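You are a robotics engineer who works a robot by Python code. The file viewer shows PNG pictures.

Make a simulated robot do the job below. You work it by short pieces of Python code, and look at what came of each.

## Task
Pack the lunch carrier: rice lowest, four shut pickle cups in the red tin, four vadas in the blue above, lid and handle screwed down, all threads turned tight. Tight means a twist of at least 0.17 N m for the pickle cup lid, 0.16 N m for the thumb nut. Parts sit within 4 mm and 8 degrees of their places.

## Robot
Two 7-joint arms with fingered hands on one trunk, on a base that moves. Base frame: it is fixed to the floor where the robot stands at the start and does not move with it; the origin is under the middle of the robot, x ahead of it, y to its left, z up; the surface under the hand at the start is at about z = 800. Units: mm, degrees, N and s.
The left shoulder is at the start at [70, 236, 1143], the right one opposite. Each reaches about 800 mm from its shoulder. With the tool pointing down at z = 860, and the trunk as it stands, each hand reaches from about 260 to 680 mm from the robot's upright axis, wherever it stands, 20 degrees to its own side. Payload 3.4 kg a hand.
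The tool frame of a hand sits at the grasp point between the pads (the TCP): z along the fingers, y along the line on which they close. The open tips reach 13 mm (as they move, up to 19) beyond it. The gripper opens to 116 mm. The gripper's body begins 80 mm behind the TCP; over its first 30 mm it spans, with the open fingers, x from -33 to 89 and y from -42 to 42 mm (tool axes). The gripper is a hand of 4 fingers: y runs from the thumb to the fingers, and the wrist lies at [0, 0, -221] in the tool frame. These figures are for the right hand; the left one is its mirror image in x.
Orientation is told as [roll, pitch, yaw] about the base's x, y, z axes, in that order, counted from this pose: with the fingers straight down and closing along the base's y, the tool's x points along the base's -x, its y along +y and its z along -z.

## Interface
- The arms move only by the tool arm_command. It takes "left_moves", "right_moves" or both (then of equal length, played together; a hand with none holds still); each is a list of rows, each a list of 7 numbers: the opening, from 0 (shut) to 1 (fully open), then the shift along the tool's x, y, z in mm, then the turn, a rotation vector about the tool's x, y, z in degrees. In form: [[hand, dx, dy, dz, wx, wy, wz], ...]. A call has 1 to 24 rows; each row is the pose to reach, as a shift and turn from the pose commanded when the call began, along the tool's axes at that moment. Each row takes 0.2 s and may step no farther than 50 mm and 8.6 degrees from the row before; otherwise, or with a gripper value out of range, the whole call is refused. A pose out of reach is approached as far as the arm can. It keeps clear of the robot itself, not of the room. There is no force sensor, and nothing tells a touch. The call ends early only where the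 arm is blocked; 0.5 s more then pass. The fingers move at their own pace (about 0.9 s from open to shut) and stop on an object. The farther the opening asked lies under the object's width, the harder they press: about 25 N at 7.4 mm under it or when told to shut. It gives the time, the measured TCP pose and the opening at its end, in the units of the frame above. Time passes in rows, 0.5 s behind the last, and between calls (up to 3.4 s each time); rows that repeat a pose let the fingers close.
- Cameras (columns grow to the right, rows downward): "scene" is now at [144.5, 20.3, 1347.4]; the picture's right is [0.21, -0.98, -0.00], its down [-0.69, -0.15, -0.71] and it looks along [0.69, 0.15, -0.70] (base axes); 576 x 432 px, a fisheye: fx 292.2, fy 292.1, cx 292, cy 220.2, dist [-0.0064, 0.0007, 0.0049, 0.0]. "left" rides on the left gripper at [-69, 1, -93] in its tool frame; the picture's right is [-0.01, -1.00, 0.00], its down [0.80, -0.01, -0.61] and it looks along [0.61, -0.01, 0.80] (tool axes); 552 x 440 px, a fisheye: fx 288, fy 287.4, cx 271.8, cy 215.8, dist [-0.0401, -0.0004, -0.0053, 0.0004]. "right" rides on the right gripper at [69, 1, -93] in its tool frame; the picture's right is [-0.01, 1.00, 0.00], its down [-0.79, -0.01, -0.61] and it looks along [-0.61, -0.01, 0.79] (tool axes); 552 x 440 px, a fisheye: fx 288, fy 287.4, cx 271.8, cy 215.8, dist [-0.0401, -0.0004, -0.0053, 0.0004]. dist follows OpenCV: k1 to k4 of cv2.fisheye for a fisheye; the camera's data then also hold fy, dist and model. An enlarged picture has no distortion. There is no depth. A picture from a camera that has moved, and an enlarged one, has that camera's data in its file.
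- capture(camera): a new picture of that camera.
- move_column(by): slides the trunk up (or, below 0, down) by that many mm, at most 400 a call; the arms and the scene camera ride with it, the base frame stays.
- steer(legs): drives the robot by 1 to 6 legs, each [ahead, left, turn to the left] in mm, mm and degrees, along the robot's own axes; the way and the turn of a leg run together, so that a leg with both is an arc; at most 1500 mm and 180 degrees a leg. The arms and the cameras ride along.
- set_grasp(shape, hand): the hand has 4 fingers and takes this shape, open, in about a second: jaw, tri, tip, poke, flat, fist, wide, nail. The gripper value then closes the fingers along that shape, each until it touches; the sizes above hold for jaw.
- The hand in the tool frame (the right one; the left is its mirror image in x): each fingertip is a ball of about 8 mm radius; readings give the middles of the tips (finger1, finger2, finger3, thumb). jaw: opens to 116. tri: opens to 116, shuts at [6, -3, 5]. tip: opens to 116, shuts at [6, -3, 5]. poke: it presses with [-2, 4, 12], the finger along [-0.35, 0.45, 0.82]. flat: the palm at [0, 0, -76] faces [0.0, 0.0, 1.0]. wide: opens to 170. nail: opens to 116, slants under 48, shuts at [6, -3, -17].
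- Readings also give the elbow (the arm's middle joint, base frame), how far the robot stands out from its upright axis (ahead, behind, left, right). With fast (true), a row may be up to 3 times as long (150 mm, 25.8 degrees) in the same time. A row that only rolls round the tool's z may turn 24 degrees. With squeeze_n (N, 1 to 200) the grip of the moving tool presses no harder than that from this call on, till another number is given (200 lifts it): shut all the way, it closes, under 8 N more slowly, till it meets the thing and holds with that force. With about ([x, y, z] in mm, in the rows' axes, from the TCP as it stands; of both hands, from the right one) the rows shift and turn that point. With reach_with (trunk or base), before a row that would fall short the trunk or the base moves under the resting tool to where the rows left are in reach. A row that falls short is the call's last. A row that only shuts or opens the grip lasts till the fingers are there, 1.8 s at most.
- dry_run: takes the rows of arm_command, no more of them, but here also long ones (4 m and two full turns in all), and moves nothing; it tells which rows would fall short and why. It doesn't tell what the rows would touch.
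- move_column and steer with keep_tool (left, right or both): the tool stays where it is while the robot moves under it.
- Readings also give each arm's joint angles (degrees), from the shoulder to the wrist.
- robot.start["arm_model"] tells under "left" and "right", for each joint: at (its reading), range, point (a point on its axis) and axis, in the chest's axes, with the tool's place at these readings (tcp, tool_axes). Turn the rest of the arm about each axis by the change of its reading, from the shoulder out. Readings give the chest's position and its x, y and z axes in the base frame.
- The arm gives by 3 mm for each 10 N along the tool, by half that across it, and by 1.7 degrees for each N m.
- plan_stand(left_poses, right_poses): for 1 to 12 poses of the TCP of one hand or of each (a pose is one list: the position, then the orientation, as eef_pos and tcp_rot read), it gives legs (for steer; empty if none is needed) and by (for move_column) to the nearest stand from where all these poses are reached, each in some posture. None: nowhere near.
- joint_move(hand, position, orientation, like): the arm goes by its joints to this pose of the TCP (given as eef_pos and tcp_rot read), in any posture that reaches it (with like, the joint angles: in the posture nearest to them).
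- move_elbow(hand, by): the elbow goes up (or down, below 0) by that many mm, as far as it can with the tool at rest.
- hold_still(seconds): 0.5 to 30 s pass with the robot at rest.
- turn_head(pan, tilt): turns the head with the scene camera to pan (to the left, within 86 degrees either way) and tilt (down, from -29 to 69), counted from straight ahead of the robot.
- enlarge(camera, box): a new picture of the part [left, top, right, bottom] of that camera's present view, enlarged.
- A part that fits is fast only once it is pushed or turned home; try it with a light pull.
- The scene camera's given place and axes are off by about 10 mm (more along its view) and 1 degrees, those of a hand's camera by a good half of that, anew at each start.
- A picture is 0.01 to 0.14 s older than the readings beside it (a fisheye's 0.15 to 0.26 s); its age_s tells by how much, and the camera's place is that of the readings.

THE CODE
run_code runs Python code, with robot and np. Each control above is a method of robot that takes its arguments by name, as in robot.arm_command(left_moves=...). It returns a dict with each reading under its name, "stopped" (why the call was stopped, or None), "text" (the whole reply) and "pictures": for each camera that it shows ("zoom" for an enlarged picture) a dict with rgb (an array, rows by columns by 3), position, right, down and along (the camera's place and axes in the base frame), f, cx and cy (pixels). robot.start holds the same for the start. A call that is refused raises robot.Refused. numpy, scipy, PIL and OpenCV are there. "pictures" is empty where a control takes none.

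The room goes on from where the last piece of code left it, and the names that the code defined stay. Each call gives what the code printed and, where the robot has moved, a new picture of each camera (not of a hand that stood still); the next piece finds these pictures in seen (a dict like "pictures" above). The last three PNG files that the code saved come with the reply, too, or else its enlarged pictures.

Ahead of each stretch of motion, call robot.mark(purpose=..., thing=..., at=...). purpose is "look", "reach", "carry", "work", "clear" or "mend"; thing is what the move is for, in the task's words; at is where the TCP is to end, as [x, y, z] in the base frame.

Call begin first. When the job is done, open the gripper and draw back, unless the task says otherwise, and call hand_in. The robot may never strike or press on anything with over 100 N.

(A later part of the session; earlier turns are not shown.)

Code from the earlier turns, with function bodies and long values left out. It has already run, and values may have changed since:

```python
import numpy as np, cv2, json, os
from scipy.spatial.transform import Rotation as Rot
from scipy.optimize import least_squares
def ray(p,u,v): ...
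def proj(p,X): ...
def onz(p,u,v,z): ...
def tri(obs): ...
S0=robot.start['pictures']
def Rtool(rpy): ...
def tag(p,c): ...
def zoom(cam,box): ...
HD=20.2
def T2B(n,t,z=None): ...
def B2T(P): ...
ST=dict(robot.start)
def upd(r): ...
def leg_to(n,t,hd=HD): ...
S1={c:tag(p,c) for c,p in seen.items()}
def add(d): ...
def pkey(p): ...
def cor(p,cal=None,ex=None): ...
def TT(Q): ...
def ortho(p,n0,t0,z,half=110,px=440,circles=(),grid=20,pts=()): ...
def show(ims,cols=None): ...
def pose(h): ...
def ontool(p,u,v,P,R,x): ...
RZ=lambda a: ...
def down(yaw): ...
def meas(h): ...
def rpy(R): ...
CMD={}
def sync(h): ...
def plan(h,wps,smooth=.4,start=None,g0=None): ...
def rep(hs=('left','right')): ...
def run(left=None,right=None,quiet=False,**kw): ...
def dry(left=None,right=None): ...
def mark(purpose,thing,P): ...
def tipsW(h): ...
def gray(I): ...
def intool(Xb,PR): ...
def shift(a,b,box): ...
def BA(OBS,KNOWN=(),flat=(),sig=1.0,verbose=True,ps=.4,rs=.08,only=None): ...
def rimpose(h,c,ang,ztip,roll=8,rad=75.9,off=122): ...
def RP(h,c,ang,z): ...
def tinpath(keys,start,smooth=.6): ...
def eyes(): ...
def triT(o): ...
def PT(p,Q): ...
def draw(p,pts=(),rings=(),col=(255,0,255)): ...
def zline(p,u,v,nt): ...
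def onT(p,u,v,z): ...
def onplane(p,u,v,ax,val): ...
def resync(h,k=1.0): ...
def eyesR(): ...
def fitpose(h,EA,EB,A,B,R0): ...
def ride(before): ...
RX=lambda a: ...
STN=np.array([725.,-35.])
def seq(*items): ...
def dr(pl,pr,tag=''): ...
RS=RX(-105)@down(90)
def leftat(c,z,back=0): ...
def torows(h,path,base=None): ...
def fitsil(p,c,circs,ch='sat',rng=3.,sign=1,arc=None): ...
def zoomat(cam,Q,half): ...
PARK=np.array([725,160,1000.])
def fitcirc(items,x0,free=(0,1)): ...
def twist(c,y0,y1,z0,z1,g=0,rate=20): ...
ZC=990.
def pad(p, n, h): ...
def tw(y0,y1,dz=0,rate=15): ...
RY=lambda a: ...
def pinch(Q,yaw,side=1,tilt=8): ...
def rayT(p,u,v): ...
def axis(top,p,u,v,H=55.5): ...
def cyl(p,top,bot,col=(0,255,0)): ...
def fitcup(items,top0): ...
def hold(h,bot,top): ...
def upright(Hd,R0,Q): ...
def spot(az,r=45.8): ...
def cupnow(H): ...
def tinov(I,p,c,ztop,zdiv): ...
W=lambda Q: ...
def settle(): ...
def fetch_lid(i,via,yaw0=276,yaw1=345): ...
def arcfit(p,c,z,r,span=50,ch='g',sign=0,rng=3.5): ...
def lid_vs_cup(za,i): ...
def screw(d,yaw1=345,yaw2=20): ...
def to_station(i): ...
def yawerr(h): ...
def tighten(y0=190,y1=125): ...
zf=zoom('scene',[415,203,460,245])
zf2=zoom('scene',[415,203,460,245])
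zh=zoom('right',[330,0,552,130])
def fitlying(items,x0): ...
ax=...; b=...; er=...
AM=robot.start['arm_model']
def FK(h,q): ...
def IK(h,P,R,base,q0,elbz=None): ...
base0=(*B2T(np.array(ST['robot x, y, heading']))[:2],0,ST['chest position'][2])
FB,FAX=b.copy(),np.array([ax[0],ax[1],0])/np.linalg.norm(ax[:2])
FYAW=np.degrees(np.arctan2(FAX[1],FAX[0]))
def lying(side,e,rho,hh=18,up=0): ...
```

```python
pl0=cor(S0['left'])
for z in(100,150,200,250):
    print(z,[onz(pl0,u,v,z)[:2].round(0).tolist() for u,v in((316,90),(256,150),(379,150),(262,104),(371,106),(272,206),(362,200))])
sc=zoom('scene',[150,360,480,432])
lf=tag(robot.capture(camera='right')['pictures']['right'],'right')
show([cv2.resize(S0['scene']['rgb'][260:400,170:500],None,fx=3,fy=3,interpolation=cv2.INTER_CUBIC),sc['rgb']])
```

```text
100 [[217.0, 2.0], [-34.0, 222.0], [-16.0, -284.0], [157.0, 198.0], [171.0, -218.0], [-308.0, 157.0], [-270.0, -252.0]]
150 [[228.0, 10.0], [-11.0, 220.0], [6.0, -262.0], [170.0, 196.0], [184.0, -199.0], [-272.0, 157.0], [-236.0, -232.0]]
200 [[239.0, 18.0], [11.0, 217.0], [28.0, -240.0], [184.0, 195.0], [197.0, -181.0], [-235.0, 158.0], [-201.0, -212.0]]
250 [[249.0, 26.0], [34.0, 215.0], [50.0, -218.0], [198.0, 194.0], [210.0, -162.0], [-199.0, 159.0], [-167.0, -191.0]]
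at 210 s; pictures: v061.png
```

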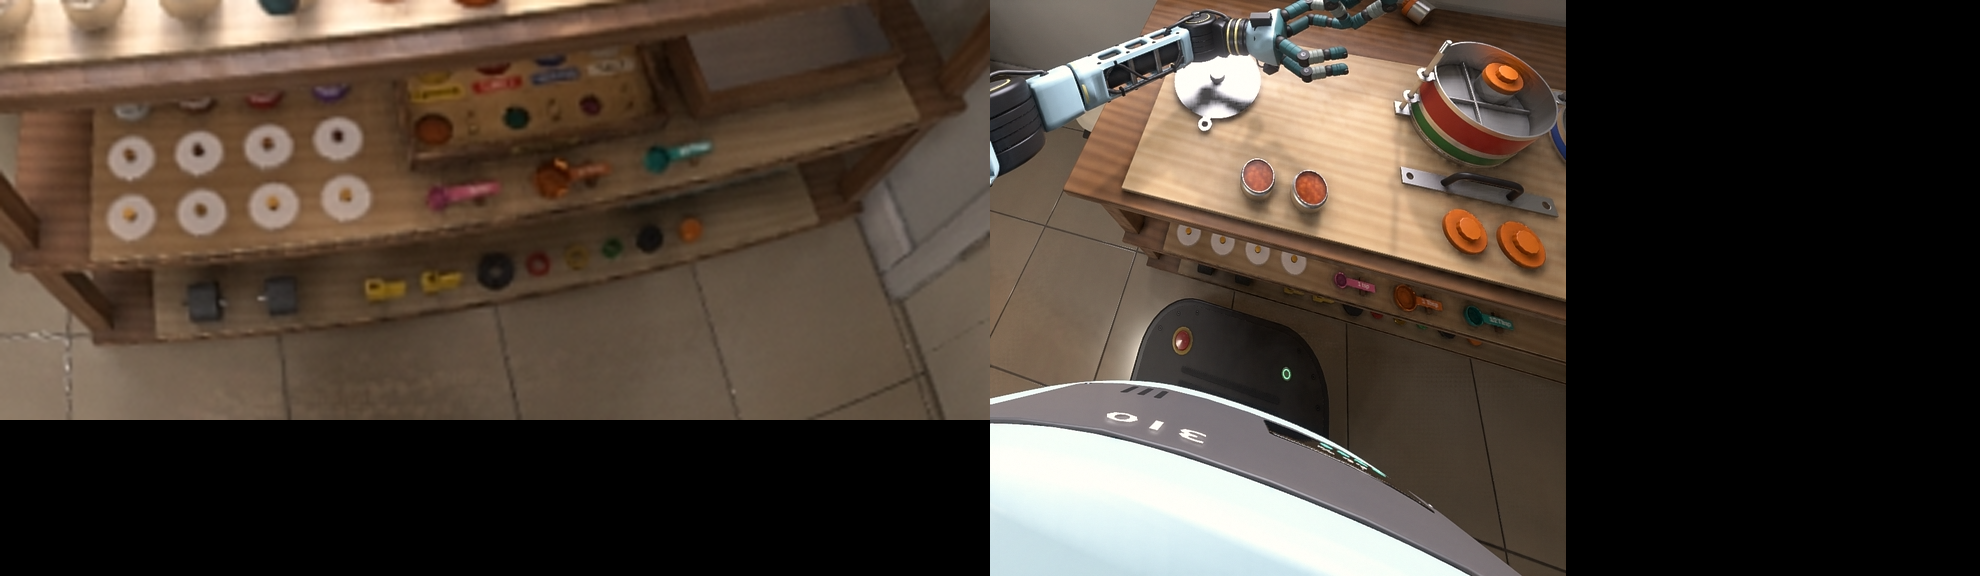

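```python
print('low shelf',*triT([(S0['scene'],201.7,374.3),(sc,157,265)]))
print('mid shelf',*triT([(S0['scene'],176.7,348),(sc,134,237)]))
for bs in((190,-130,-50,1150),(190,-170,-50,1150),(190,-200,-50,1190),(190,-200,-55,1190),(190,-120,-60,1190)):
    for side,e,rho in((1,80,10),(1,88,20)):
        P,R=lying(side,e,rho);print(bs,e,rho,*IK('left',P,R,bs,[80,30,-85,45,-90,85,-140]))
        print('      up',*IK('left',P+[-40,0,200],R,bs,[80,30,-85,45,-90,85,-140]))
```

```text
low shelf [484.3 324.4  79.3] [1. 1.]
mid shelf [497.4 329.7 395.9] [4.1 4.1]
(190, -130, -50, 1150) 80 10 [  84.   50. -105.   49.  -92.   64. -172.] 0.6 [ 688.  -56. 1124.] [ 903. -255. 1041.]
      up [ 112.   58. -107.   68.  -92.   88. -166.] 0.0 [ 684.  -12. 1206.] [ 864. -255. 1242.]
(190, -130, -50, 1150) 88 20 [  82.   61. -100.   62.  -90.   53. -172.] 2.6 [ 6.870e+02 -1.000e+00  1.124e+03] [ 895. -207. 1037.]
      up [ 120.   68. -115.   78.  -86.   76. -166.] 0.0 [ 677.   37. 1204.] [ 859. -205. 1237.]
(190, -170, -50, 1150) 80 10 [  83.   58. -101.   57.  -95.   64. -172.] 0.2 [ 689.  -56. 1125.] [ 903. -255. 1041.]
      up [ 118.   65. -113.   75.  -92.   88. -167.] 0.0 [ 679.  -15. 1206.] [ 864. -255. 1242.]
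(190, -170, -50, 1150) 88 20 [  85.   68. -105.   68.  -90.   51. -172.] 5.2 [ 683.   -8. 1132.] [ 892. -208. 1036.]
      up [ 131.   73. -126.   83.  -85.   76. -169.] 0.0 [ 666.   29. 1204.] [ 859. -205. 1237.]
(190, -200, -50, 1190) 80 10 [  83.   60. -111.   58.  -91.   56. -172.] 2.1 [ 688.  -75. 1162.] [ 901. -256. 1041.]
      up [ 115.   72. -113.   81.  -95.   85. -167.] 0.0 [ 675.  -16. 1226.] [ 864. -255. 1242.]
(190, -200, -50, 1190) 88 20 [  81.   70. -108.   69.  -90.   44. -172.] 9.1 [ 679.  -28. 1163.] [ 887. -211. 1036.]
      up [ 134.   80. -132.   87.  -88.   72. -170.] 0.0 [ 659.   24. 1224.] [ 859. -205. 1237.]
(190, -200, -55, 1190) 80 10 [  74.   71.  -98.   64.  -97.   58. -172.] 0.2 [ 691.  -68. 1155.] [ 903. -255. 1041.]
      up [ 138.   80. -136.   85.  -95.   85. -167.] 0.0 [ 675.  -16. 1226.] [ 864. -255. 1242.]
(190, -200, -55, 1190) 88 20 [  81.   79. -109.   73.  -90.   43. -172.] 8.5 [ 682.  -30. 1169.] [ 888. -211. 1036.]
      up [  18.   97.  -17.   91.  -88.   72. -171.] 0.0 [ 656.   22. 1224.] [ 859. -205. 1237.]
(190, -120, -60, 1190) 80 10 [  59.   65.  -72.   57. -107.   66. -170.] 0.0 [ 696.  -48. 1126.] [ 904. -255. 1042.]
      up [ 123.   76. -121.   80.  -95.   86. -163.] 0.0 [ 6.960e+02 -1.000e+00  1.226e+03] [ 864. -255. 1242.]
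(190, -120, -60, 1190) 88 20 [  64.   75.  -87.   67.  -92.   48. -172.] 0.7 [ 696.   -7. 1150.] [ 898. -206. 1037.]
      up [ 151.   86. -147.   88.  -93.   76. -164.] 0.0 [ 684.   43. 1211.] [ 859. -205. 1237.]
at 210 s; pictures: none, as the robot has not moved
```

```python
PG,RG=lying(-1,75,8,hh=17)
for up in(0,100,220): print(IK('left',PG+[-up*.25,0,up],RG,(175,-205,-55,1190),[80,30,-85,45,-90,85,0]))
resync('left',.6);resync('right',.6)
pl=plan('left',[(leftat(STN,ZC+14,90),RS,.66,150),([690,140,1065],RZ(55)@RG,.66,150)])
pr=plan('right',[([700,-70,1065],None,.1,120),([560,-170,1062],down(200),.45,150)])
dry(left=pl,right=pr)
mark('mend','pickle cup',PG)
run(left=pl,right=pr)
def legs(wps):
    x,y,h=ST['robot x, y, heading'];out=[]
    for n,t,hd in wps:
        hd=hd+HD;d=T2B(n,t)-[x,y];th=np.radians(hd-h);a=-(np.radians(h)+th/2)
        v=np.array([[np.cos(a),-np.sin(a)],[np.sin(a),np.cos(a)]])@d/np.sinc(th/2/np.pi);out.append([float(v[0]),float(v[1]),float(hd-h)]);(x,y),h=T2B(n,t),hd
    return out
def drive(wps):
    b_=ST['robot x, y, heading'];r=upd(robot.steer(legs=legs(wps)));settle();ride(b_);print(B2T(np.array(ST['robot x, y, heading'])),ST['stands out']);rep()
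    for h in CMD: resync(h)
drive([(150,-10,-6),(175,-205,-55)])
```

```text
(array([  57.,   66.,  -70.,   58., -112.,   67.,    7.]), np.float64(0.0), array([ 672.,  -86., 1124.]), array([ 895., -275., 1037.]))
(array([  77.,   77.,  -84.,   76., -108.,   78.,   13.]), np.float64(0.0), array([ 671.,  -47., 1174.]), array([ 870., -275., 1137.]))
(array([ 137.,   78., -133.,   86.,  -98.,   90.,   15.]), np.float64(0.0), array([ 662.,  -29., 1234.]), array([ 840., -275., 1257.]))
20 rows; every row is in reach
left fingertips at the last pose, as now bent (base frame): [[553.0, 365.0, 1060.0], [571.0, 333.0, 1051.0], [645.0, 376.0, 1062.0], [625.0, 406.0, 1071.0]]
right fingertips at the last pose, as now bent (base frame): [[602.0, 43.0, 1058.0], [573.0, 18.0, 1058.0], [567.0, 25.0, 1058.0], [595.0, 49.0, 1059.0]]
left at [ 689.7  139.9 1064. ] [ -8.1 -14.8 101.5] err [-0.3 -0.1 -1. ] [-0.08  0.16 -0.01] w 75.2 j [120, 21, -110, 95, -74, 93, 78]
right at [ 561.3 -170.9 1060.7] [  -0.2    0.  -160.3] err [ 1.3 -0.9 -1.3] [ 0.19  0.07 -0.3 ] w 51.7 j [92, 65, -72, 133, -76, 103, -40]
[ 180.70371941 -201.59624449  -34.        ] [538.0, 263.0, 377.0, 539.0]
left at [ 536.9 -523.9 1064.5] [ -8.1 -14.8  47.2] err [-4.8  0.5 -0.5] [ 0.08  0.16 -0.01] w 75.2 j [120, 21, -110, 95, -74, 93, 78]
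right at [ 210.1 -601.9 1061.4] [-2.000e-01  1.000e-01  1.455e+02] err [-4.  -2.2 -0.6] [ 0.11 -0.2  -0.2 ] w 51.8 j [92, 65, -72, 133, -76, 103, -40]
at 220 s; pictures: scene, right, left
```

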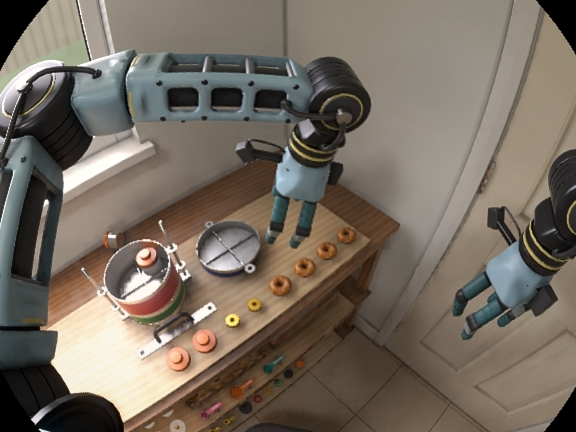

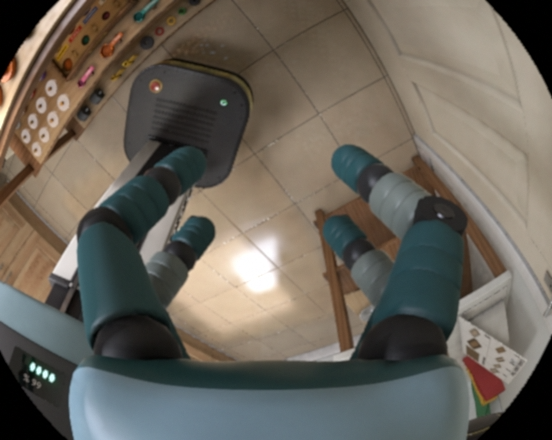

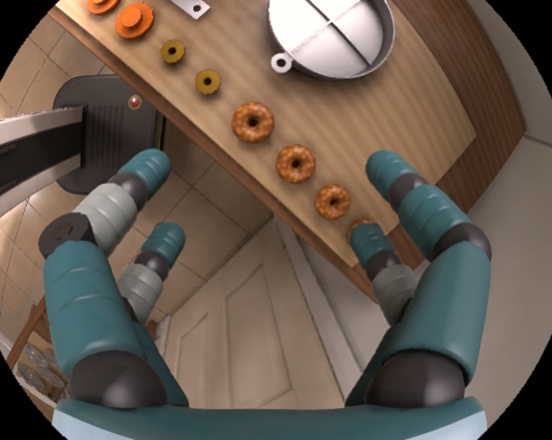

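```python
zf3=zoomat('scene',FB+25*FAX,55)
P1,_=lying(-1,75,8,hh=17,up=60);P2,_=lying(-1,75,8,hh=17,up=150)
pl=plan('left',[([760,-360,1065],RG,.66,180),([885,-275,1045],RG,.64,180),(P2,RG,.62,150),(P1,RG,.62,110)])
dry(left=pl)
run(left=pl);settle();rep(['left']);print(B2T(np.array(ST['left_elbow'])))
zf4=zoom('left',[170,20,380,230])
show([cyl(zf3,FB+55.5*FAX,FB),cyl(zf4,FB+55.5*FAX,FB)])
```

```text
21 rows; every row is in reach
left fingertips at the last pose, as now bent (base frame): [[939.0, 117.0, 875.0], [924.0, 83.0, 866.0], [1007.0, 44.0, 878.0], [1021.0, 77.0, 887.0]]
left at [ 938.5 -261.4  881.3] [ -8.2 -14.8  46.6] err [-1.9 -0.2 -1.2] [0.02 0.09 0.07] w 71.5 j [102, 70, -125, 73, -96, 64, 16]
left at [ 938.3 -261.7  881.4] [ -8.2 -14.8  46.6] err [-2.  -0.5 -1.1] [0.02 0.09 0.07] w 71.5 j [102, 70, -125, 73, -96, 64, 16]
[ 680.45675222  -68.04578136 1199.7       ]
at 225 s; pictures: scene, left, v062.png
```

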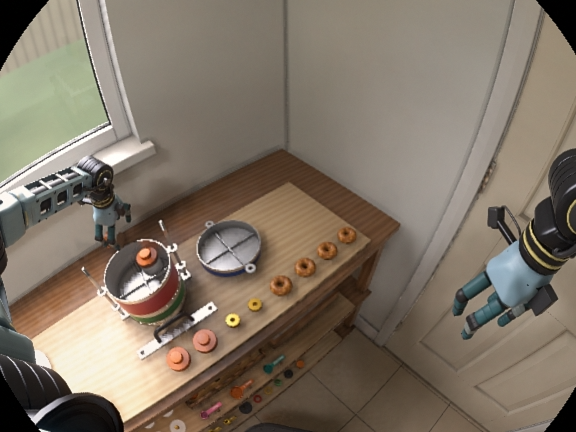

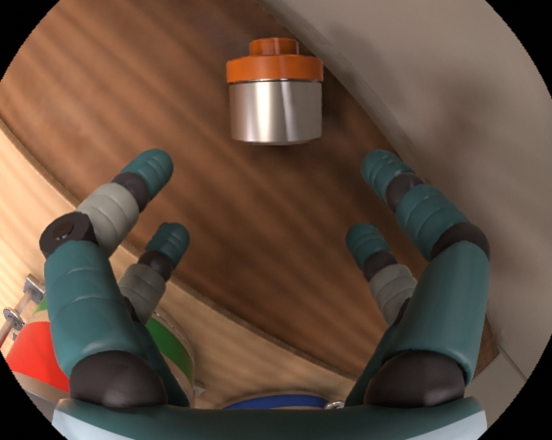

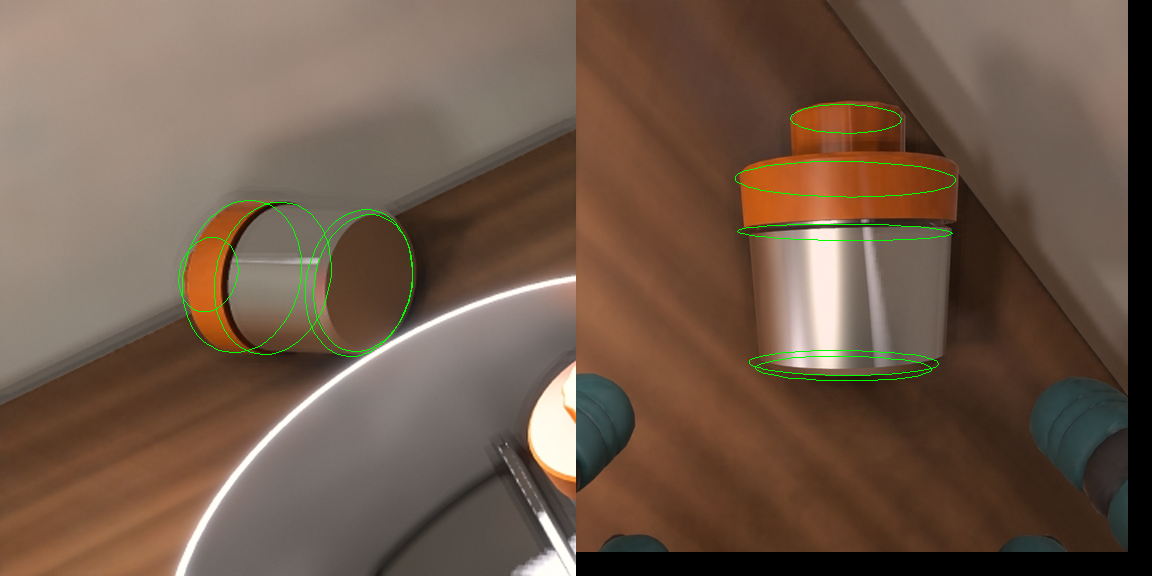

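```python
lat=np.cross([0,0,1],FAX);FB=FB+1.5*FAX-1.2*lat
PG,RG=lying(-1,75,8,hh=17)
pts=np.array([[x,y,z] for x in(-89,-50) for y in(-18,18) for z in(-80,-125)]+[[-29,y,-42] for y in(-66,66)]+[[x,y,15] for x in(-19,19) for y in(-45,45)])
Wp=PG+pts@RG.T;print('max n',Wp[:,0].max().round(1),'min z',Wp[:,2].min().round(1))
print('table edge',onT(zf4,250,2,800),onT(zf4,550,393,800))
resync('left')
P3,_=lying(-1,75,8,hh=17,up=15)
run(left=plan('left',[(P3,RG,.57,80),(PG,RG,.56,30)],smooth=.3));settle();print(tipsW('left'))
zf5=zoom('left',[170,50,380,260])
P,R=CMD['left'];run(left=[(P,R,g) for g in(.45,.3,.3,.3,.3)]);print(ST['left_fingertips'])
P4,_=lying(-1,75,8,hh=17,up=25)
run(left=plan('left',[(P4,RG,.3,40)]));settle()
zf6=zoom('left',[170,50,380,260]);show([zf5['rgb'],zf6['rgb']])
```

```text
max n 1012.3 min z 799.6
table edge [1019.  -193.1  800. ] [1020.2 -335.7  800. ]
left at [ 959.  -255.6  825.6] [ -8.2 -14.8  46.6] err [0.  0.3 0.5] [0.02 0.09 0.07] w 64.9 j [90, 63, -124, 59, -89, 54, 10]
[[ 944.9 -212.9  820. ]
 [ 919.3 -239.4  811.7]
 [ 975.1 -296.7  821.8]
 [1000.9 -271.7  830.4]]
left at [ 958.7 -254.5  825.6] [ -8.2 -14.8  46.6] err [-0.3  1.4  0.5] [0.02 0.09 0.07] w 38.1 j [90, 63, -124, 59, -89, 55, 10]
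[[-19.3, 31.0, 4.9], [19.0, 17.1, 1.5], [18.5, -16.2, 2.2], [-17.6, -30.1, 4.9]]
left at [ 951.3 -257.1  848.3] [ -8.2 -14.8  46.6] err [-0.7  0.9 -0.7] [0.02 0.09 0.07] w 36.9 j [95, 67, -124, 65, -93, 58, 12]
at 232 s; pictures: scene, left, v063.png
```

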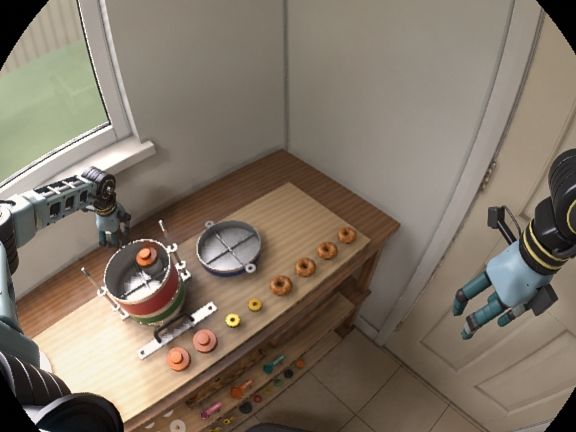

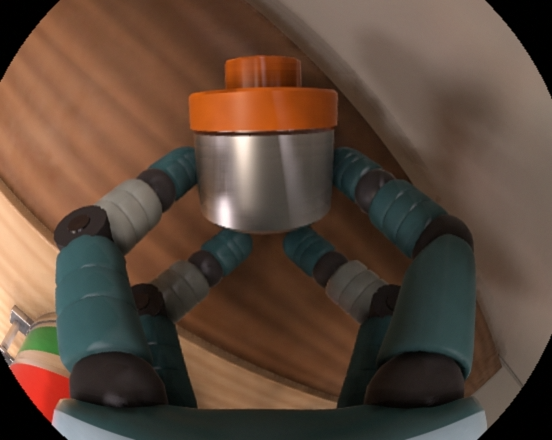

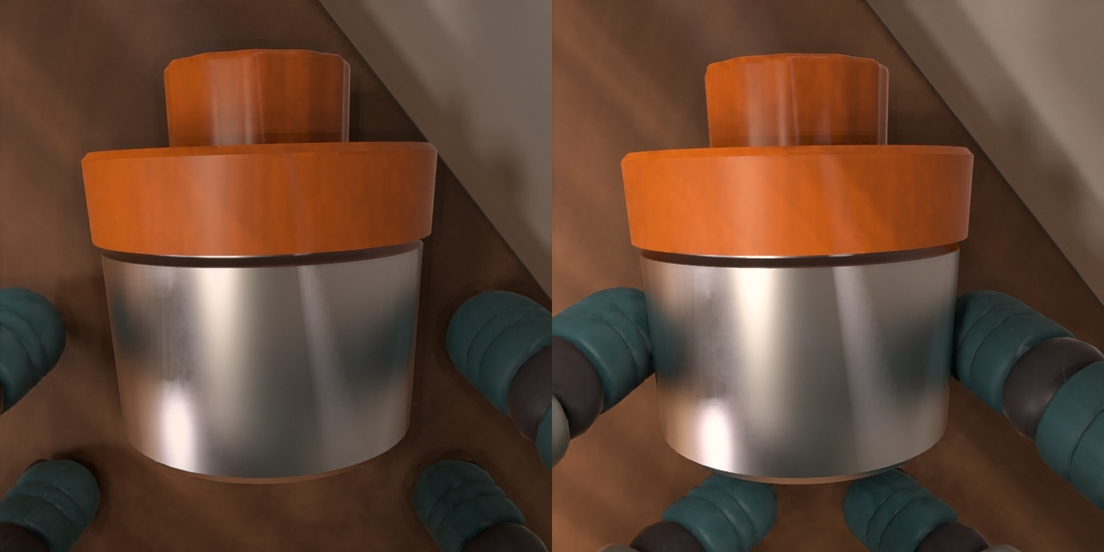

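```python
import inspect
print(FAX,FB,FYAW,RG, PARK if 'PARK' in globals() else None)
a=robot.capture(camera='left')['pictures']['left'];b=robot.capture(camera='scene')['pictures']['scene']
show([a['rgb'],b['rgb']])
```

```text
[0.7142361  0.69990485 0.        ] [ 960.81730316 -254.04803493  825.47160089] 44.41937051417839 [[-0.66468807 -0.69309342  0.27894674]
 [-0.70178342  0.7072852   0.08513331]
 [-0.25630024 -0.1391731  -0.9565255 ]] [ 725.  160. 1000.]
at 232 s; pictures: v064.png
```

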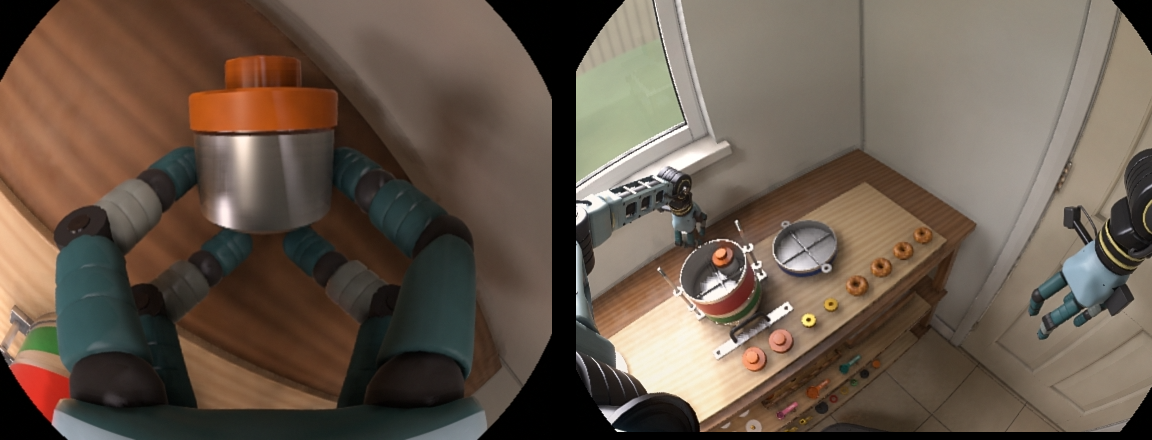

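```python
zl=zoom('left',[170,40,360,245]);print(zl['rgb'].shape)
P,R=meas('left')
a_=np.array([-np.cos(np.radians(15)),0,np.sin(np.radians(15))]);b_=np.array([-19,0,4.7])-17*a_
bot=P+R@b_;top=bot+55.5*R@a_
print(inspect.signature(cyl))
show([cyl(zl,top,bot) if True else None, zl['rgb']])
print(ST['left_fingertips'],ST['left_width'])
```

```text
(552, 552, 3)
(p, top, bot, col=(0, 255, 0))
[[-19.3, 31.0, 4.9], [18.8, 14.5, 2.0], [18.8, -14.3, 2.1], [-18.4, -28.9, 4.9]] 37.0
at 232 s; pictures: v065.png
```

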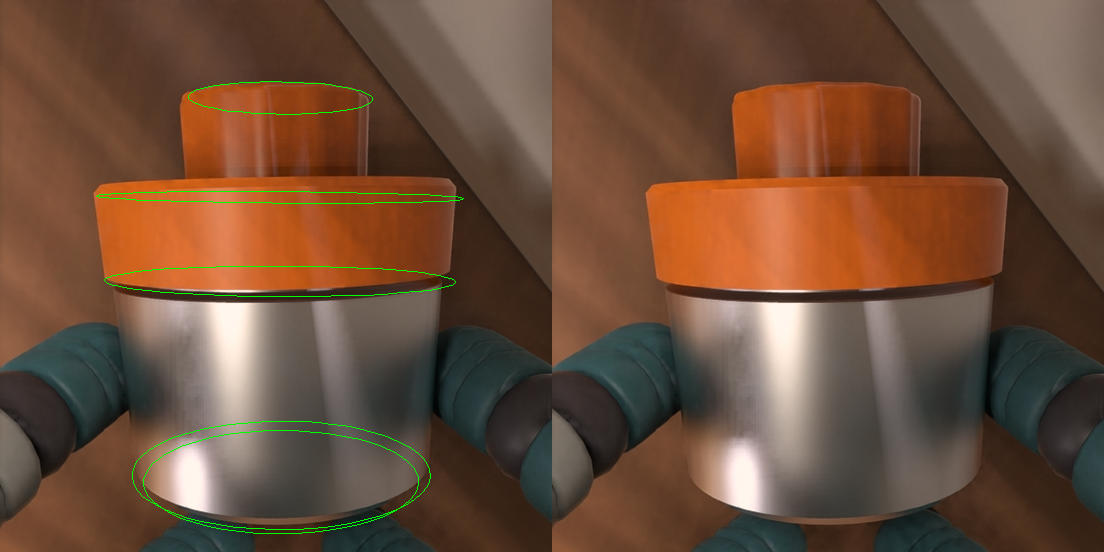

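```python
def fitcup2(items,bot0,ax0):
    a=np.linspace(0,2*np.pi,720);e1=np.cross(ax0,[0.3,0.5,.8]);e1/=np.linalg.norm(e1);e2=np.cross(ax0,e1);M=np.c_[e1,e2,ax0]
    def unp(x): return x[:3],M@Rot.from_rotvec([x[3],x[4],0]).as_matrix()
    def res(x):
        b,Rr=unp(x);out=[]
        for p,pts,hh,r,near in items:
            Q=b+(np.c_[r*np.cos(a),r*np.sin(a),np.full(len(a),hh)])@Rr.T;uv=PT(p,Q)
            o=B2T(cor(p)['position']);v=o-(b+hh*Rr[:,2]);ok=((Q-(b+hh*Rr[:,2]))@v>-.1*r*np.linalg.norm(v)) if near else np.ones(len(a),bool)
            for q in pts:
                d=np.linalg.norm(uv-q,axis=1)+1e4*~ok;i=d.argmin();tn=uv[(i+1)%719]-uv[i-1 if i else 718];tn/=np.linalg.norm(tn);w=np.array(q)-uv[i];out.append(tn[0]*w[1]-tn[1]*w[0])
        for p,pts,r in sides:
            for q in pts:
                o,dv=rayT(p,*q);nn=np.cross(dv,Rr[:,2]);nn/=np.linalg.norm(nn);out.append((abs((o-b)@nn)-r)*6)
        return out
    s=least_squares(res,[*bot0,0,0],x_scale=[1,1,1,.02,.02]);b,Rr=unp(s.x)
    return b,Rr[:,2],np.round(s.fun,1)
sides=[(zl,[(95,197),(104,272),(456,192),(450,268)],26),(zl,[(181,110),(186,172),(369,105),(367,172)],12.7)]
b,ax,e=fitcup2([(zl,[(230,84),(275,82),(320,84)],55,12.5,1),(zl,[(180,179),(275,177),(370,177)],44,25.3,1),(zl,[(180,289),(275,291),(370,286)],32,26,1),(zl,[(200,511),(280,519),(360,506)],1.5,25,1)],bot,R@a_)
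print(R.T@(b-P),R.T@ax,e)
HL=hold('left',b,b+55.5*ax)
show([cyl(zl,b+55.5*ax,b)])
print(ST['robot x, y, heading'],B2T(np.array(ST['robot x, y, heading'])),ST['chest position'],ST['stands out'],B2T(np.array(ST['left_elbow'])))
print(AM['left']['range'])
```

```text
[-2.98070795 -0.00546367  2.9656619 ] [-0.97125956  0.01618897  0.23747164] [ 0.4  0.5  0.9 -0.2 -0.5 -0.3  0.2  0.4 -0.7  0.5  0.8 -2.4 -0.4 -0.1
 -0.7 -0.4  2.5  2.1  3.   3.1]
[239.2, -126.8, -34.0] [ 180.70371941 -201.59624449  -34.        ] [240.7, -129.6, 1192.5] [554.0, 263.0, 655.0, 537.0] [ 684.28769079  -87.4628849  1187.        ]
[[-66.0, 170.0], [-23.0, 147.0], [-147.0, 147.0], [2.0, 144.0], [-164.0, 164.0], [-115.0, 115.0], [-172.0, 172.0]]
at 232 s; pictures: v066.png
```

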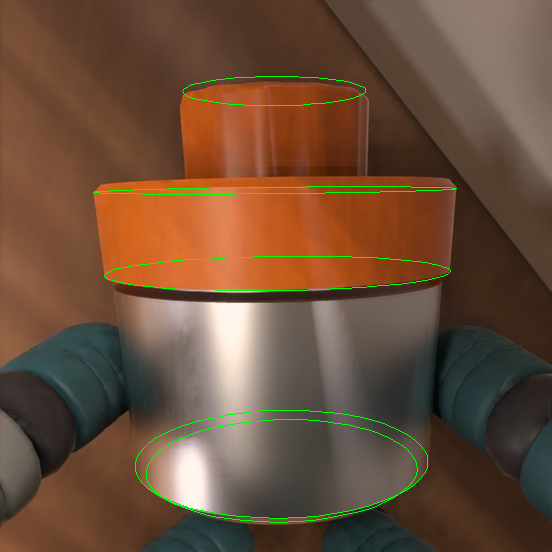

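```python
def lside(dirn,Q,Hd=None):
    """left pose with camera on top, fingers heading dirn, cup bottom at Q"""
    R0=RZ(dirn)@RY(-105)@down(0)
    return upright(Hd or HL,R0,Q)
Pq,Rq=lside(0,[0,0,0]);print(Rq.round(2),Pq.round(1))
q0=[20,30,-30,90,-90,-40,-84]
for c in((725,-35,990),(680,-35,1000),(660,-20,1000),(700,0,1020)):
  for d in(-30,-45,-60,-75,-90):
    P_,R_=lside(d,c);print(c,d,IK('left',P_,R_,(217,35,0,1190),q0))
```

```text
[[ 0.24  0.    0.97]
 [ 0.02  1.   -0.  ]
 [-0.97  0.02  0.24]] [-2.2  0.1 -3.6]
(725, -35, 990) -30 (array([  -6.,   -3.,  -34.,  102., -164.,   -6., -113.]), np.float64(0.0), array([282., 240., 917.]), array([537.,  74., 934.]))
(725, -35, 990) -45 (array([  64.,   30., -108.,  101.,  -74.,  -52., -134.]), np.float64(0.0), array([ 507.,  383., 1072.]), array([572., 119., 934.]))
(725, -35, 990) -60 (array([  62.,   33., -103.,   94., -103.,  -39., -104.]), np.float64(0.0), array([ 499.,  398., 1072.]), array([617., 154., 934.]))
(725, -35, 990) -75 (array([  62.,   32.,  -99.,   83., -138.,  -42.,  -67.]), np.float64(0.0), array([ 503.,  390., 1072.]), array([670., 175., 934.]))
(725, -35, 990) -90 (array([  64.,   24.,  -97.,   65., -158.,  -58.,  -43.]), np.float64(0.0), array([ 518.,  357., 1072.]), array([726., 182., 934.]))
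(680, -35, 1000) -30 (array([ -15.,   -3.,  -36.,  110., -164.,   -5., -118.]), np.float64(0.0), array([239., 242., 921.]), array([492.,  74., 944.]))
(680, -35, 1000) -45 (array([  65.,   32., -112.,  110.,  -70.,  -57., -142.]), np.float64(0.0), array([ 504.,  392., 1077.]), array([527., 119., 944.]))
(680, -35, 1000) -60 (array([  63.,   37., -106.,  105.,  -95.,  -41., -116.]), np.float64(0.0), array([ 490.,  415., 1077.]), array([572., 154., 944.]))
(680, -35, 1000) -75 (array([  62.,   37., -101.,   96., -131.,  -38.,  -77.]), np.float64(0.0), array([ 491.,  414., 1077.]), array([625., 175., 944.]))
(680, -35, 1000) -90 (array([  63.,   32.,  -98.,   82., -156.,  -51.,  -49.]), np.float64(0.0), array([ 505.,  392., 1077.]), array([681., 182., 944.]))
(660, -20, 1000) -30 (array([ -19.,    1.,  -36.,  115., -164.,   -5., -118.]), np.float64(0.0), array([219., 258., 924.]), array([472.,  89., 944.]))
(660, -20, 1000) -45 (array([  64.,   36., -114.,  115.,  -72.,  -59., -143.]), np.float64(0.0), array([ 495.,  408., 1077.]), array([507., 134., 944.]))
(660, -20, 1000) -60 (array([  61.,   42., -106.,  110.,  -96.,  -41., -118.]), np.float64(0.0), array([ 477.,  432., 1077.]), array([552., 169., 944.]))
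(660, -20, 1000) -75 (array([  60.,   42., -100.,  101., -132.,  -38.,  -79.]), np.float64(0.0), array([ 477.,  432., 1077.]), array([605., 190., 944.]))
(660, -20, 1000) -90 (array([  62.,   37.,  -97.,   88., -157.,  -49.,  -50.]), np.float64(0.0), array([ 492.,  413., 1077.]), array([661., 197., 944.]))
(700, 0, 1020) -30 (array([ -13.,    0.,  -31.,  115., -105.,    2., -172.]), np.float64(0.0), array([249., 257., 918.]), array([512., 109., 964.]))
(700, 0, 1020) -45 (array([  65.,   40., -107.,  114.,  -73.,  -50., -138.]), np.float64(0.0), array([ 487.,  426., 1087.]), array([547., 154., 964.]))
(700, 0, 1020) -60 (array([  63.,   44., -101.,  107., -103.,  -36., -107.]), np.float64(0.0), array([ 475.,  441., 1087.]), array([592., 189., 964.]))
(700, 0, 1020) -75 (array([  63.,   43.,  -97.,   96., -139.,  -39.,  -67.]), np.float64(0.0), array([ 480.,  435., 1087.]), array([645., 210., 964.]))
(700, 0, 1020) -90 (array([  65.,   36.,  -95.,   81., -160.,  -54.,  -42.]), np.float64(0.0), array([ 499.,  409., 1087.]), array([701., 217., 964.]))
at 232 s; pictures: none, as the robot has not moved
```

```python
def basenow():
    b=ST['robot x, y, heading'];n,t,_=B2T(np.array([b[0],b[1],0.]));return (n,t,b[2]-HD,ST['chest position'][2])
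def FKT(h,q,base):
    n,t,hd,z=base;a,b,pts=FK(h,q);Q=RZ(hd);o=np.array([n+2*np.cos(np.radians(hd)),t+2*np.sin(np.radians(hd)),z]);return Q@a+o,Q@b,pts@Q.T+o
bs=basenow();print(bs)
qa=np.array(ST['left_joint angles']);print(FKT('left',qa,bs)[0],meas('left')[0])
rel=np.array([458,-70,0.]);cc=np.array([bs[0],bs[1],1030])+RZ(bs[2])@rel
Pc_,Rc_=lside(-70+bs[2],cc)
qc=IK('left',Pc_,Rc_,bs,[62,32,-100,86,-125,-40,-80]);print(cc,qc)
P0,R0=CMD['left']
Pb=np.array([885,-275,1040.]);qb=IK('left',Pb,R0,bs,qa);print(qb)
for s in np.linspace(0,1,9):
    q=qb[0]+(qc[0]-qb[0])*s;p,r,pts=FKT('left',q,bs)
    print(round(s,2),p.round(0),'z',r[:,2].round(2),'cupaxis',(r@HL[1]).round(2),'wrist',pts[5].round(0),'elb',pts[3].round(0))
```

```text
(np.float64(180.70371941107157), np.float64(-201.59624448636117), -54.2, 1192.5)
[ 951.76562929 -254.10164058  852.18541015] [ 951.39407358 -257.23649967  848.3       ]
[ 391.83986723 -614.01051083 1030.        ] (array([  65.,   40., -102.,  105., -114.,  -34.,  -93.]), np.float64(0.0), array([ 657., -194., 1093.]), array([ 515., -435.,  974.]))
(array([ 126.,   76., -122.,   89.,  -99.,   91.,   20.]), np.float64(0.0), array([ 671.,  -31., 1232.]), array([ 823., -294., 1252.]))
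0.0 [ 886. -277. 1045.] z [ 0.29  0.09 -0.95] cupaxis [0.7  0.71 0.03] wrist [ 823. -296. 1256.] elb [ 670.  -34. 1234.]
0.12 [ 884. -357. 1021.] z [ 0.38 -0.1  -0.92] cupaxis [0.93 0.37 0.08] wrist [ 801. -335. 1225.] elb [ 676.  -57. 1233.]
0.25 [ 857. -438.  996.] z [ 0.38 -0.31 -0.87] cupaxis [ 0.98 -0.04  0.17] wrist [ 773. -369. 1189.] elb [ 682.  -81. 1227.]
0.38 [ 804. -514.  972.] z [ 0.28 -0.53 -0.8 ] cupaxis [ 0.86 -0.42  0.29] wrist [ 741. -397. 1149.] elb [ 685. -105. 1216.]
0.5 [ 728. -575.  954.] z [ 0.11 -0.71 -0.7 ] cupaxis [ 0.61 -0.66  0.43] wrist [ 703. -419. 1108.] elb [ 687. -128. 1199.]
0.62 [ 637. -617.  947.] z [-0.1  -0.83 -0.55] cupaxis [ 0.32 -0.73  0.61] wrist [ 660. -433. 1068.] elb [ 685. -149. 1177.]
0.75 [ 542. -636.  956.] z [-0.32 -0.89 -0.34] cupaxis [ 0.09 -0.6   0.79] wrist [ 613. -440. 1031.] elb [ 679. -168. 1151.]
0.88 [ 456. -633.  982.] z [-0.48 -0.87 -0.07] cupaxis [-0.01 -0.34  0.94] wrist [ 563. -440.  998.] elb [ 670. -183. 1123.]
1.0 [ 389. -612. 1023.] z [-0.55 -0.8   0.23] cupaxis [ 0.01 -0.02  1.  ] wrist [ 511. -434.  972.] elb [ 656. -195. 1092.]
at 232 s; pictures: none, as the robot has not moved
```

```python
STN2=np.array([690.,-35]);ZC2=1000.
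rel=np.array([473,-70,0.]);cc=np.array([bs[0],bs[1],ZC2])+RZ(bs[2])@rel
Pc_,Rc_=lside(-70+bs[2],cc);qc=IK('left',Pc_,Rc_,bs,qc[0])
Rs_=lambda s:FKT('left',qa+(qc[0]-qa)*s,bs)[1]
wl=[([938,-262,890],R0,None,110),([912,-300,965],Rs_(.05),None,200),([865,-395,1020],Rs_(.2),None,260),([785,-505,1040],Rs_(.38),None,260),([670,-595,1030],Rs_(.58),None,260),([530,-638,1010],Rs_(.8),None,260),(Pc_,Rc_,None,200)]
pl=plan('left',wl,smooth=.6)
def segd(p,a,b):
    s=np.clip((p-a)@(b-a)/((b-a)@(b-a)),0,1);return np.linalg.norm(a+s*(b-a)-p)
q=qa.copy()
rods=[np.array([731.4,-178,z]) for z in(1004,980,950)]+[np.array([732.3,-363.9,z]) for z in(1004,980,950)]
for p,r,g in pl:
    q,e,el,wr=IK('left',p,r,bs,q);cam=p+r@[-80,0,-93]
    print(p.round(0),q.astype(int).tolist(),e,'hand %d fore %d cam %d'%(min(segd(x,p,wr) for x in rods),min(segd(x,wr,el) for x in rods),min(np.linalg.norm(x-cam) for x in rods)),cam.round(0))
dry(left=pl)
```

```text
[ 951. -258.  853.] [61, 68, -74, 65, -112, 70, 10] 0.0 hand 188 fore 110 cam 249 [ 978. -210.  962.]
[ 947. -259.  863.] [63, 69, -74, 67, -111, 72, 11] 0.0 hand 188 fore 116 cam 245 [ 975. -211.  972.]
[ 941. -263.  881.] [66, 71, -77, 71, -111, 73, 12] 0.0 hand 186 fore 128 cam 240 [ 969. -215.  991.]
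[ 932. -273.  908.] [73, 73, -81, 76, -110, 76, 13] 0.0 hand 181 fore 144 cam 234 [ 960. -225. 1017.]
[ 921. -287.  936.] [82, 75, -88, 81, -108, 77, 12] 0.0 hand 174 fore 163 cam 232 [ 952. -240. 1046.]
[ 909. -307.  962.] [91, 75, -95, 85, -106, 77, 10] 0.0 hand 164 fore 179 cam 236 [ 942. -262. 1071.]
[ 897. -330.  982.] [98, 75, -100, 89, -105, 76, 7] 0.0 hand 152 fore 191 cam 231 [ 932. -286. 1091.]
[ 885. -355.  997.] [102, 74, -103, 91, -104, 74, 3] 0.0 hand 140 fore 200 cam 221 [ 923. -314. 1106.]
[ 871. -381. 1010.] [104, 74, -104, 94, -103, 72, -1] 0.0 hand 131 fore 208 cam 214 [ 911. -342. 1119.]
[ 856. -406. 1020.] [106, 73, -105, 96, -103, 69, -5] 0.0 hand 124 fore 212 cam 207 [ 898. -369. 1129.]
[ 839. -431. 1027.] [105, 72, -104, 98, -102, 66, -9] 0.0 hand 121 fore 213 cam 202 [ 882. -397. 1136.]
[ 820. -456. 1031.] [104, 71, -103, 100, -102, 62, -13] 0.0 hand 122 fore 214 cam 199 [ 864. -423. 1141.]
[ 802. -481. 1035.] [103, 70, -101, 101, -102, 59, -18] 0.0 hand 129 fore 212 cam 200 [ 846. -450. 1145.]
[ 781. -504. 1037.] [101, 68, -100, 102, -102, 54, -22] 0.0 hand 137 fore 207 cam 203 [ 825. -473. 1148.]
[ 759. -525. 1037.] [98, 68, -98, 104, -103, 50, -26] 0.0 hand 144 fore 200 cam 206 [ 802. -494. 1148.]
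[ 734. -545. 1036.] [95, 67, -96, 105, -104, 44, -30] 0.0 hand 151 fore 190 cam 210 [ 777. -512. 1146.]
[ 710. -564. 1033.] [92, 65, -95, 106, -105, 39, -35] 0.0 hand 157 fore 180 cam 217 [ 752. -530. 1143.]
[ 684. -582. 1031.] [89, 64, -94, 107, -105, 33, -40] 0.0 hand 161 fore 171 cam 227 [ 727. -546. 1140.]
[ 658. -596. 1028.] [85, 62, -93, 107, -107, 27, -44] 0.0 hand 160 fore 160 cam 235 [ 700. -557. 1136.]
[ 629. -607. 1024.] [82, 61, -92, 108, -110, 21, -48] 0.0 hand 154 fore 149 cam 242 [ 672. -563. 1130.]
[ 600. -616. 1020.] [78, 59, -92, 109, -114, 14, -50] 0.0 hand 147 fore 139 cam 250 [ 643. -566. 1123.]
[ 571. -625. 1016.] [75, 57, -92, 108, -115, 7, -56] 0.0 hand 144 fore 132 cam 260 [ 616. -569. 1115.]
[ 541. -632. 1012.] [72, 54, -93, 107, -111, -1, -67] 0.0 hand 146 fore 127 cam 271 [ 588. -569. 1107.]
[ 511. -634. 1008.] [70, 51, -94, 106, -114, -8, -71] 0.0 hand 155 fore 126 cam 280 [ 560. -565. 1097.]
[ 480. -633. 1005.] [67, 48, -96, 104, -114, -17, -77] 0.0 hand 170 fore 119 cam 289 [ 532. -556. 1085.]
[ 449. -629. 1001.] [65, 44, -98, 102, -116, -25, -83] 0.0 hand 191 fore 114 cam 300 [ 504. -546. 1072.]
[ 423. -627.  999.] [63, 40, -100, 99, -118, -32, -86] 0.0 hand 209 fore 112 cam 311 [ 481. -539. 1061.]
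[ 408. -625.  997.] [62, 38, -101, 97, -120, -36, -87] 0.0 hand 220 fore 114 cam 319 [ 468. -535. 1055.]
[ 402. -624.  996.] [62, 37, -102, 97, -121, -38, -88] 0.0 hand 225 fore 114 cam 322 [ 463. -533. 1052.]
29 rows; every row is in reach
left fingertips at the last pose, as now bent (base frame): [[624.0, -454.0, 1018.0], [606.0, -456.0, 980.0], [579.0, -449.0, 980.0], [566.0, -440.0, 1016.0]]
at 232 s; pictures: scene
```

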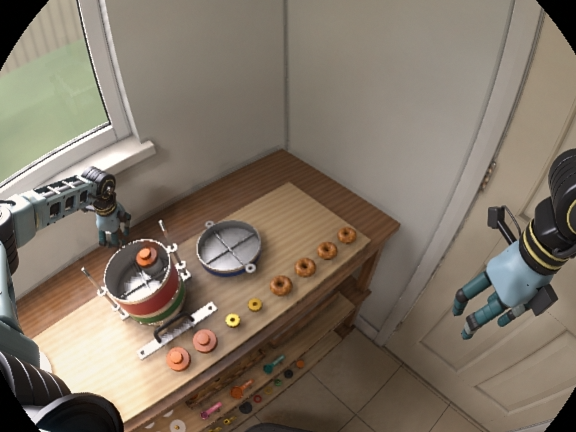

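```python
wl[0]=([931,-262,890],R0,None,110);wl[1]=([905,-300,965],Rs_(.05),None,200)
pl=plan('left',wl,smooth=.6)
mark('mend','pickle cup',Pc_)
run(left=pl);print(ST['left_fingertips'],ST['stands out'])
```

```text
left at [ 402.4 -625.3  997.4] [177.5 -76.2  58.4] err [ 0.5 -0.9  1. ] [0.15 0.3  0.18] w 36.6 j [46, 38, -82, 98, -144, -29, -74]
[[-19.3, 31.0, 4.9], [19.5, 12.2, 0.8], [19.5, -11.5, 1.5], [-19.2, -28.6, 4.7]] [520.0, 263.0, 450.0, 538.0]
at 240 s; pictures: scene, left
```

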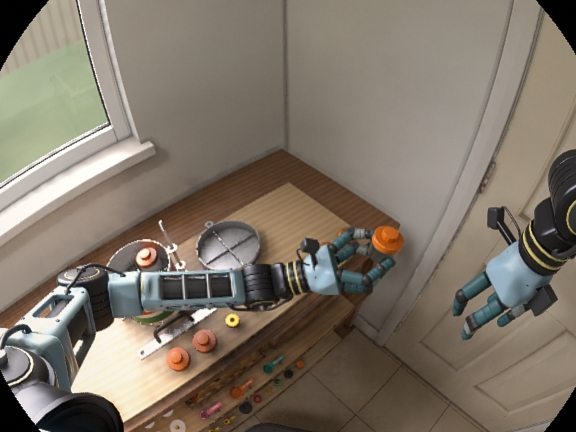

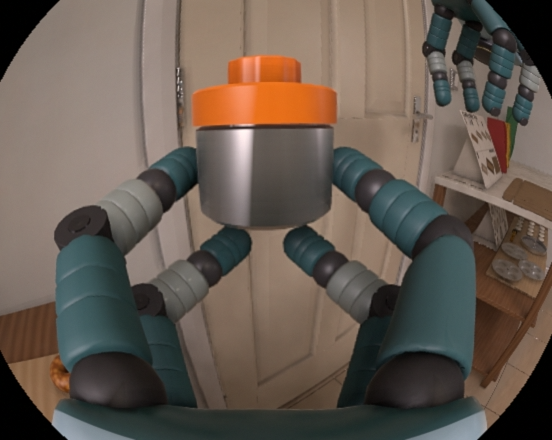

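```python
print(B2T(np.array(ST['left_elbow'])),B2T(np.array(ST['right_elbow'])),ST['chest position'])
zl=zoom('left',[170,40,360,245]);P,R=meas('left');b=P+R@HL[0];ax=R@HL[1]
show([cyl(zl,b+55.5*ax,b),zl['rgb']])
zs=zoomat('scene',b+[0,0,30],60);show([cyl(zs,b+55.5*ax,b),zs['rgb']])
bs=basenow();qn=np.array(ST['left_joint angles'])
for base in[bs,(170,-140,-40,1190),(160,-75,-23,1190),(150,-10,-6,1190),(217,35,0,1190)]:
    p,r,pts=FKT('left',qn,base);print(p.round(0),pts[5].round(0),pts[3].round(0),'fore',round(min(segd(x,pts[5],pts[3]) for x in rods)))
```

```text
[ 628.83478583 -174.46642121 1036.2       ] [ -79.59623572 -648.71613149 1208.1       ] [239.8, -130.8, 1193.2]
[ 403. -621. 1000.] [ 524. -443.  947.] [ 631. -172. 1036.] fore 106
[ 488. -492.  997.] [ 562. -290.  944.] [ 5.990e+02 -1.000e+00  1.033e+03] fore 154
[ 567. -318.  997.] [ 579. -104.  944.] [ 530.  183. 1033.] fore 170
[ 611. -124.  997.] [559.  85. 944.] [ 428.  345. 1033.] fore 314
[687. -30. 997.] [614. 172. 944.] [ 457.  417. 1033.] fore 369
at 240 s; pictures: v067.png, v068.png
```

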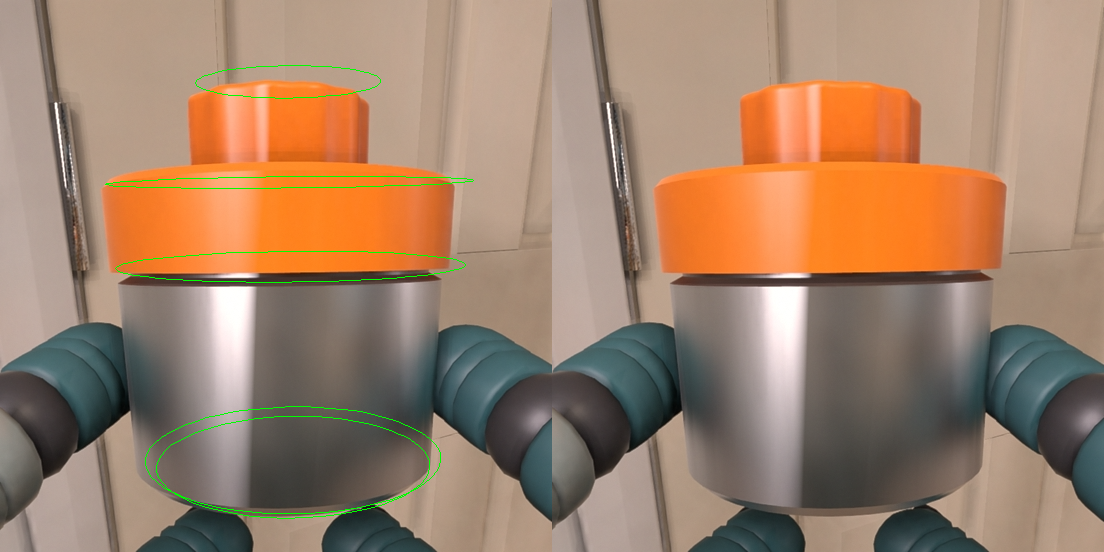

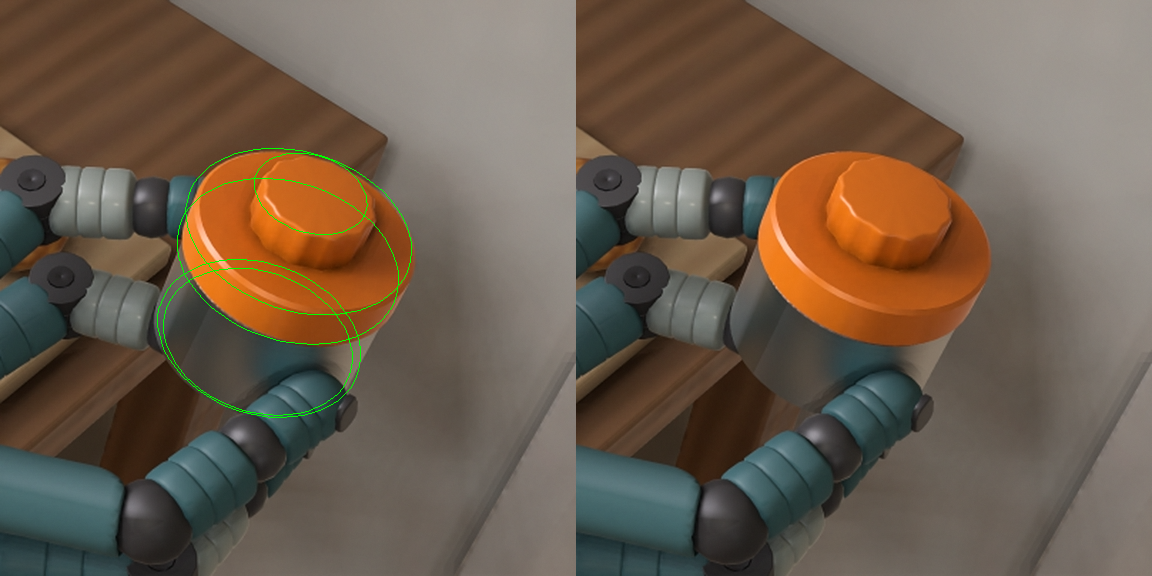

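```python
mark('mend','pickle cup',[690,-35,997])
drive([(160,-20,-6),(217,35,0)])
upd(robot.turn_head(pan=-12,tilt=44.5));settle()
zl=zoom('left',[170,40,360,245]);P,R=meas('left');b=P+R@HL[0];ax=R@HL[1]
zs=zoomat('scene',b+[0,0,30],60);show([zl['rgb'],zs['rgb']])
```

```text
[217.56697501  34.7093847   19.5       ] [520.0, 263.0, 450.0, 538.0]
left at [687.3 -38.5 996.4] [177.5 -76.1 111.7] err [-1.7  0.5 -0. ] [-0.25  0.26 -0.02] w 36.5 j [46, 38, -82, 98, -144, -29, -74]
right at [ 552.8 -177.5 1060.6] [  -0.2    0.  -161. ] err [-4.   2.2 -0.8] [ 0.19  0.07 -0.2 ] w 51.8 j [92, 65, -72, 133, -76, 103, -40]
at 247 s; pictures: scene, right, left, v069.png
```

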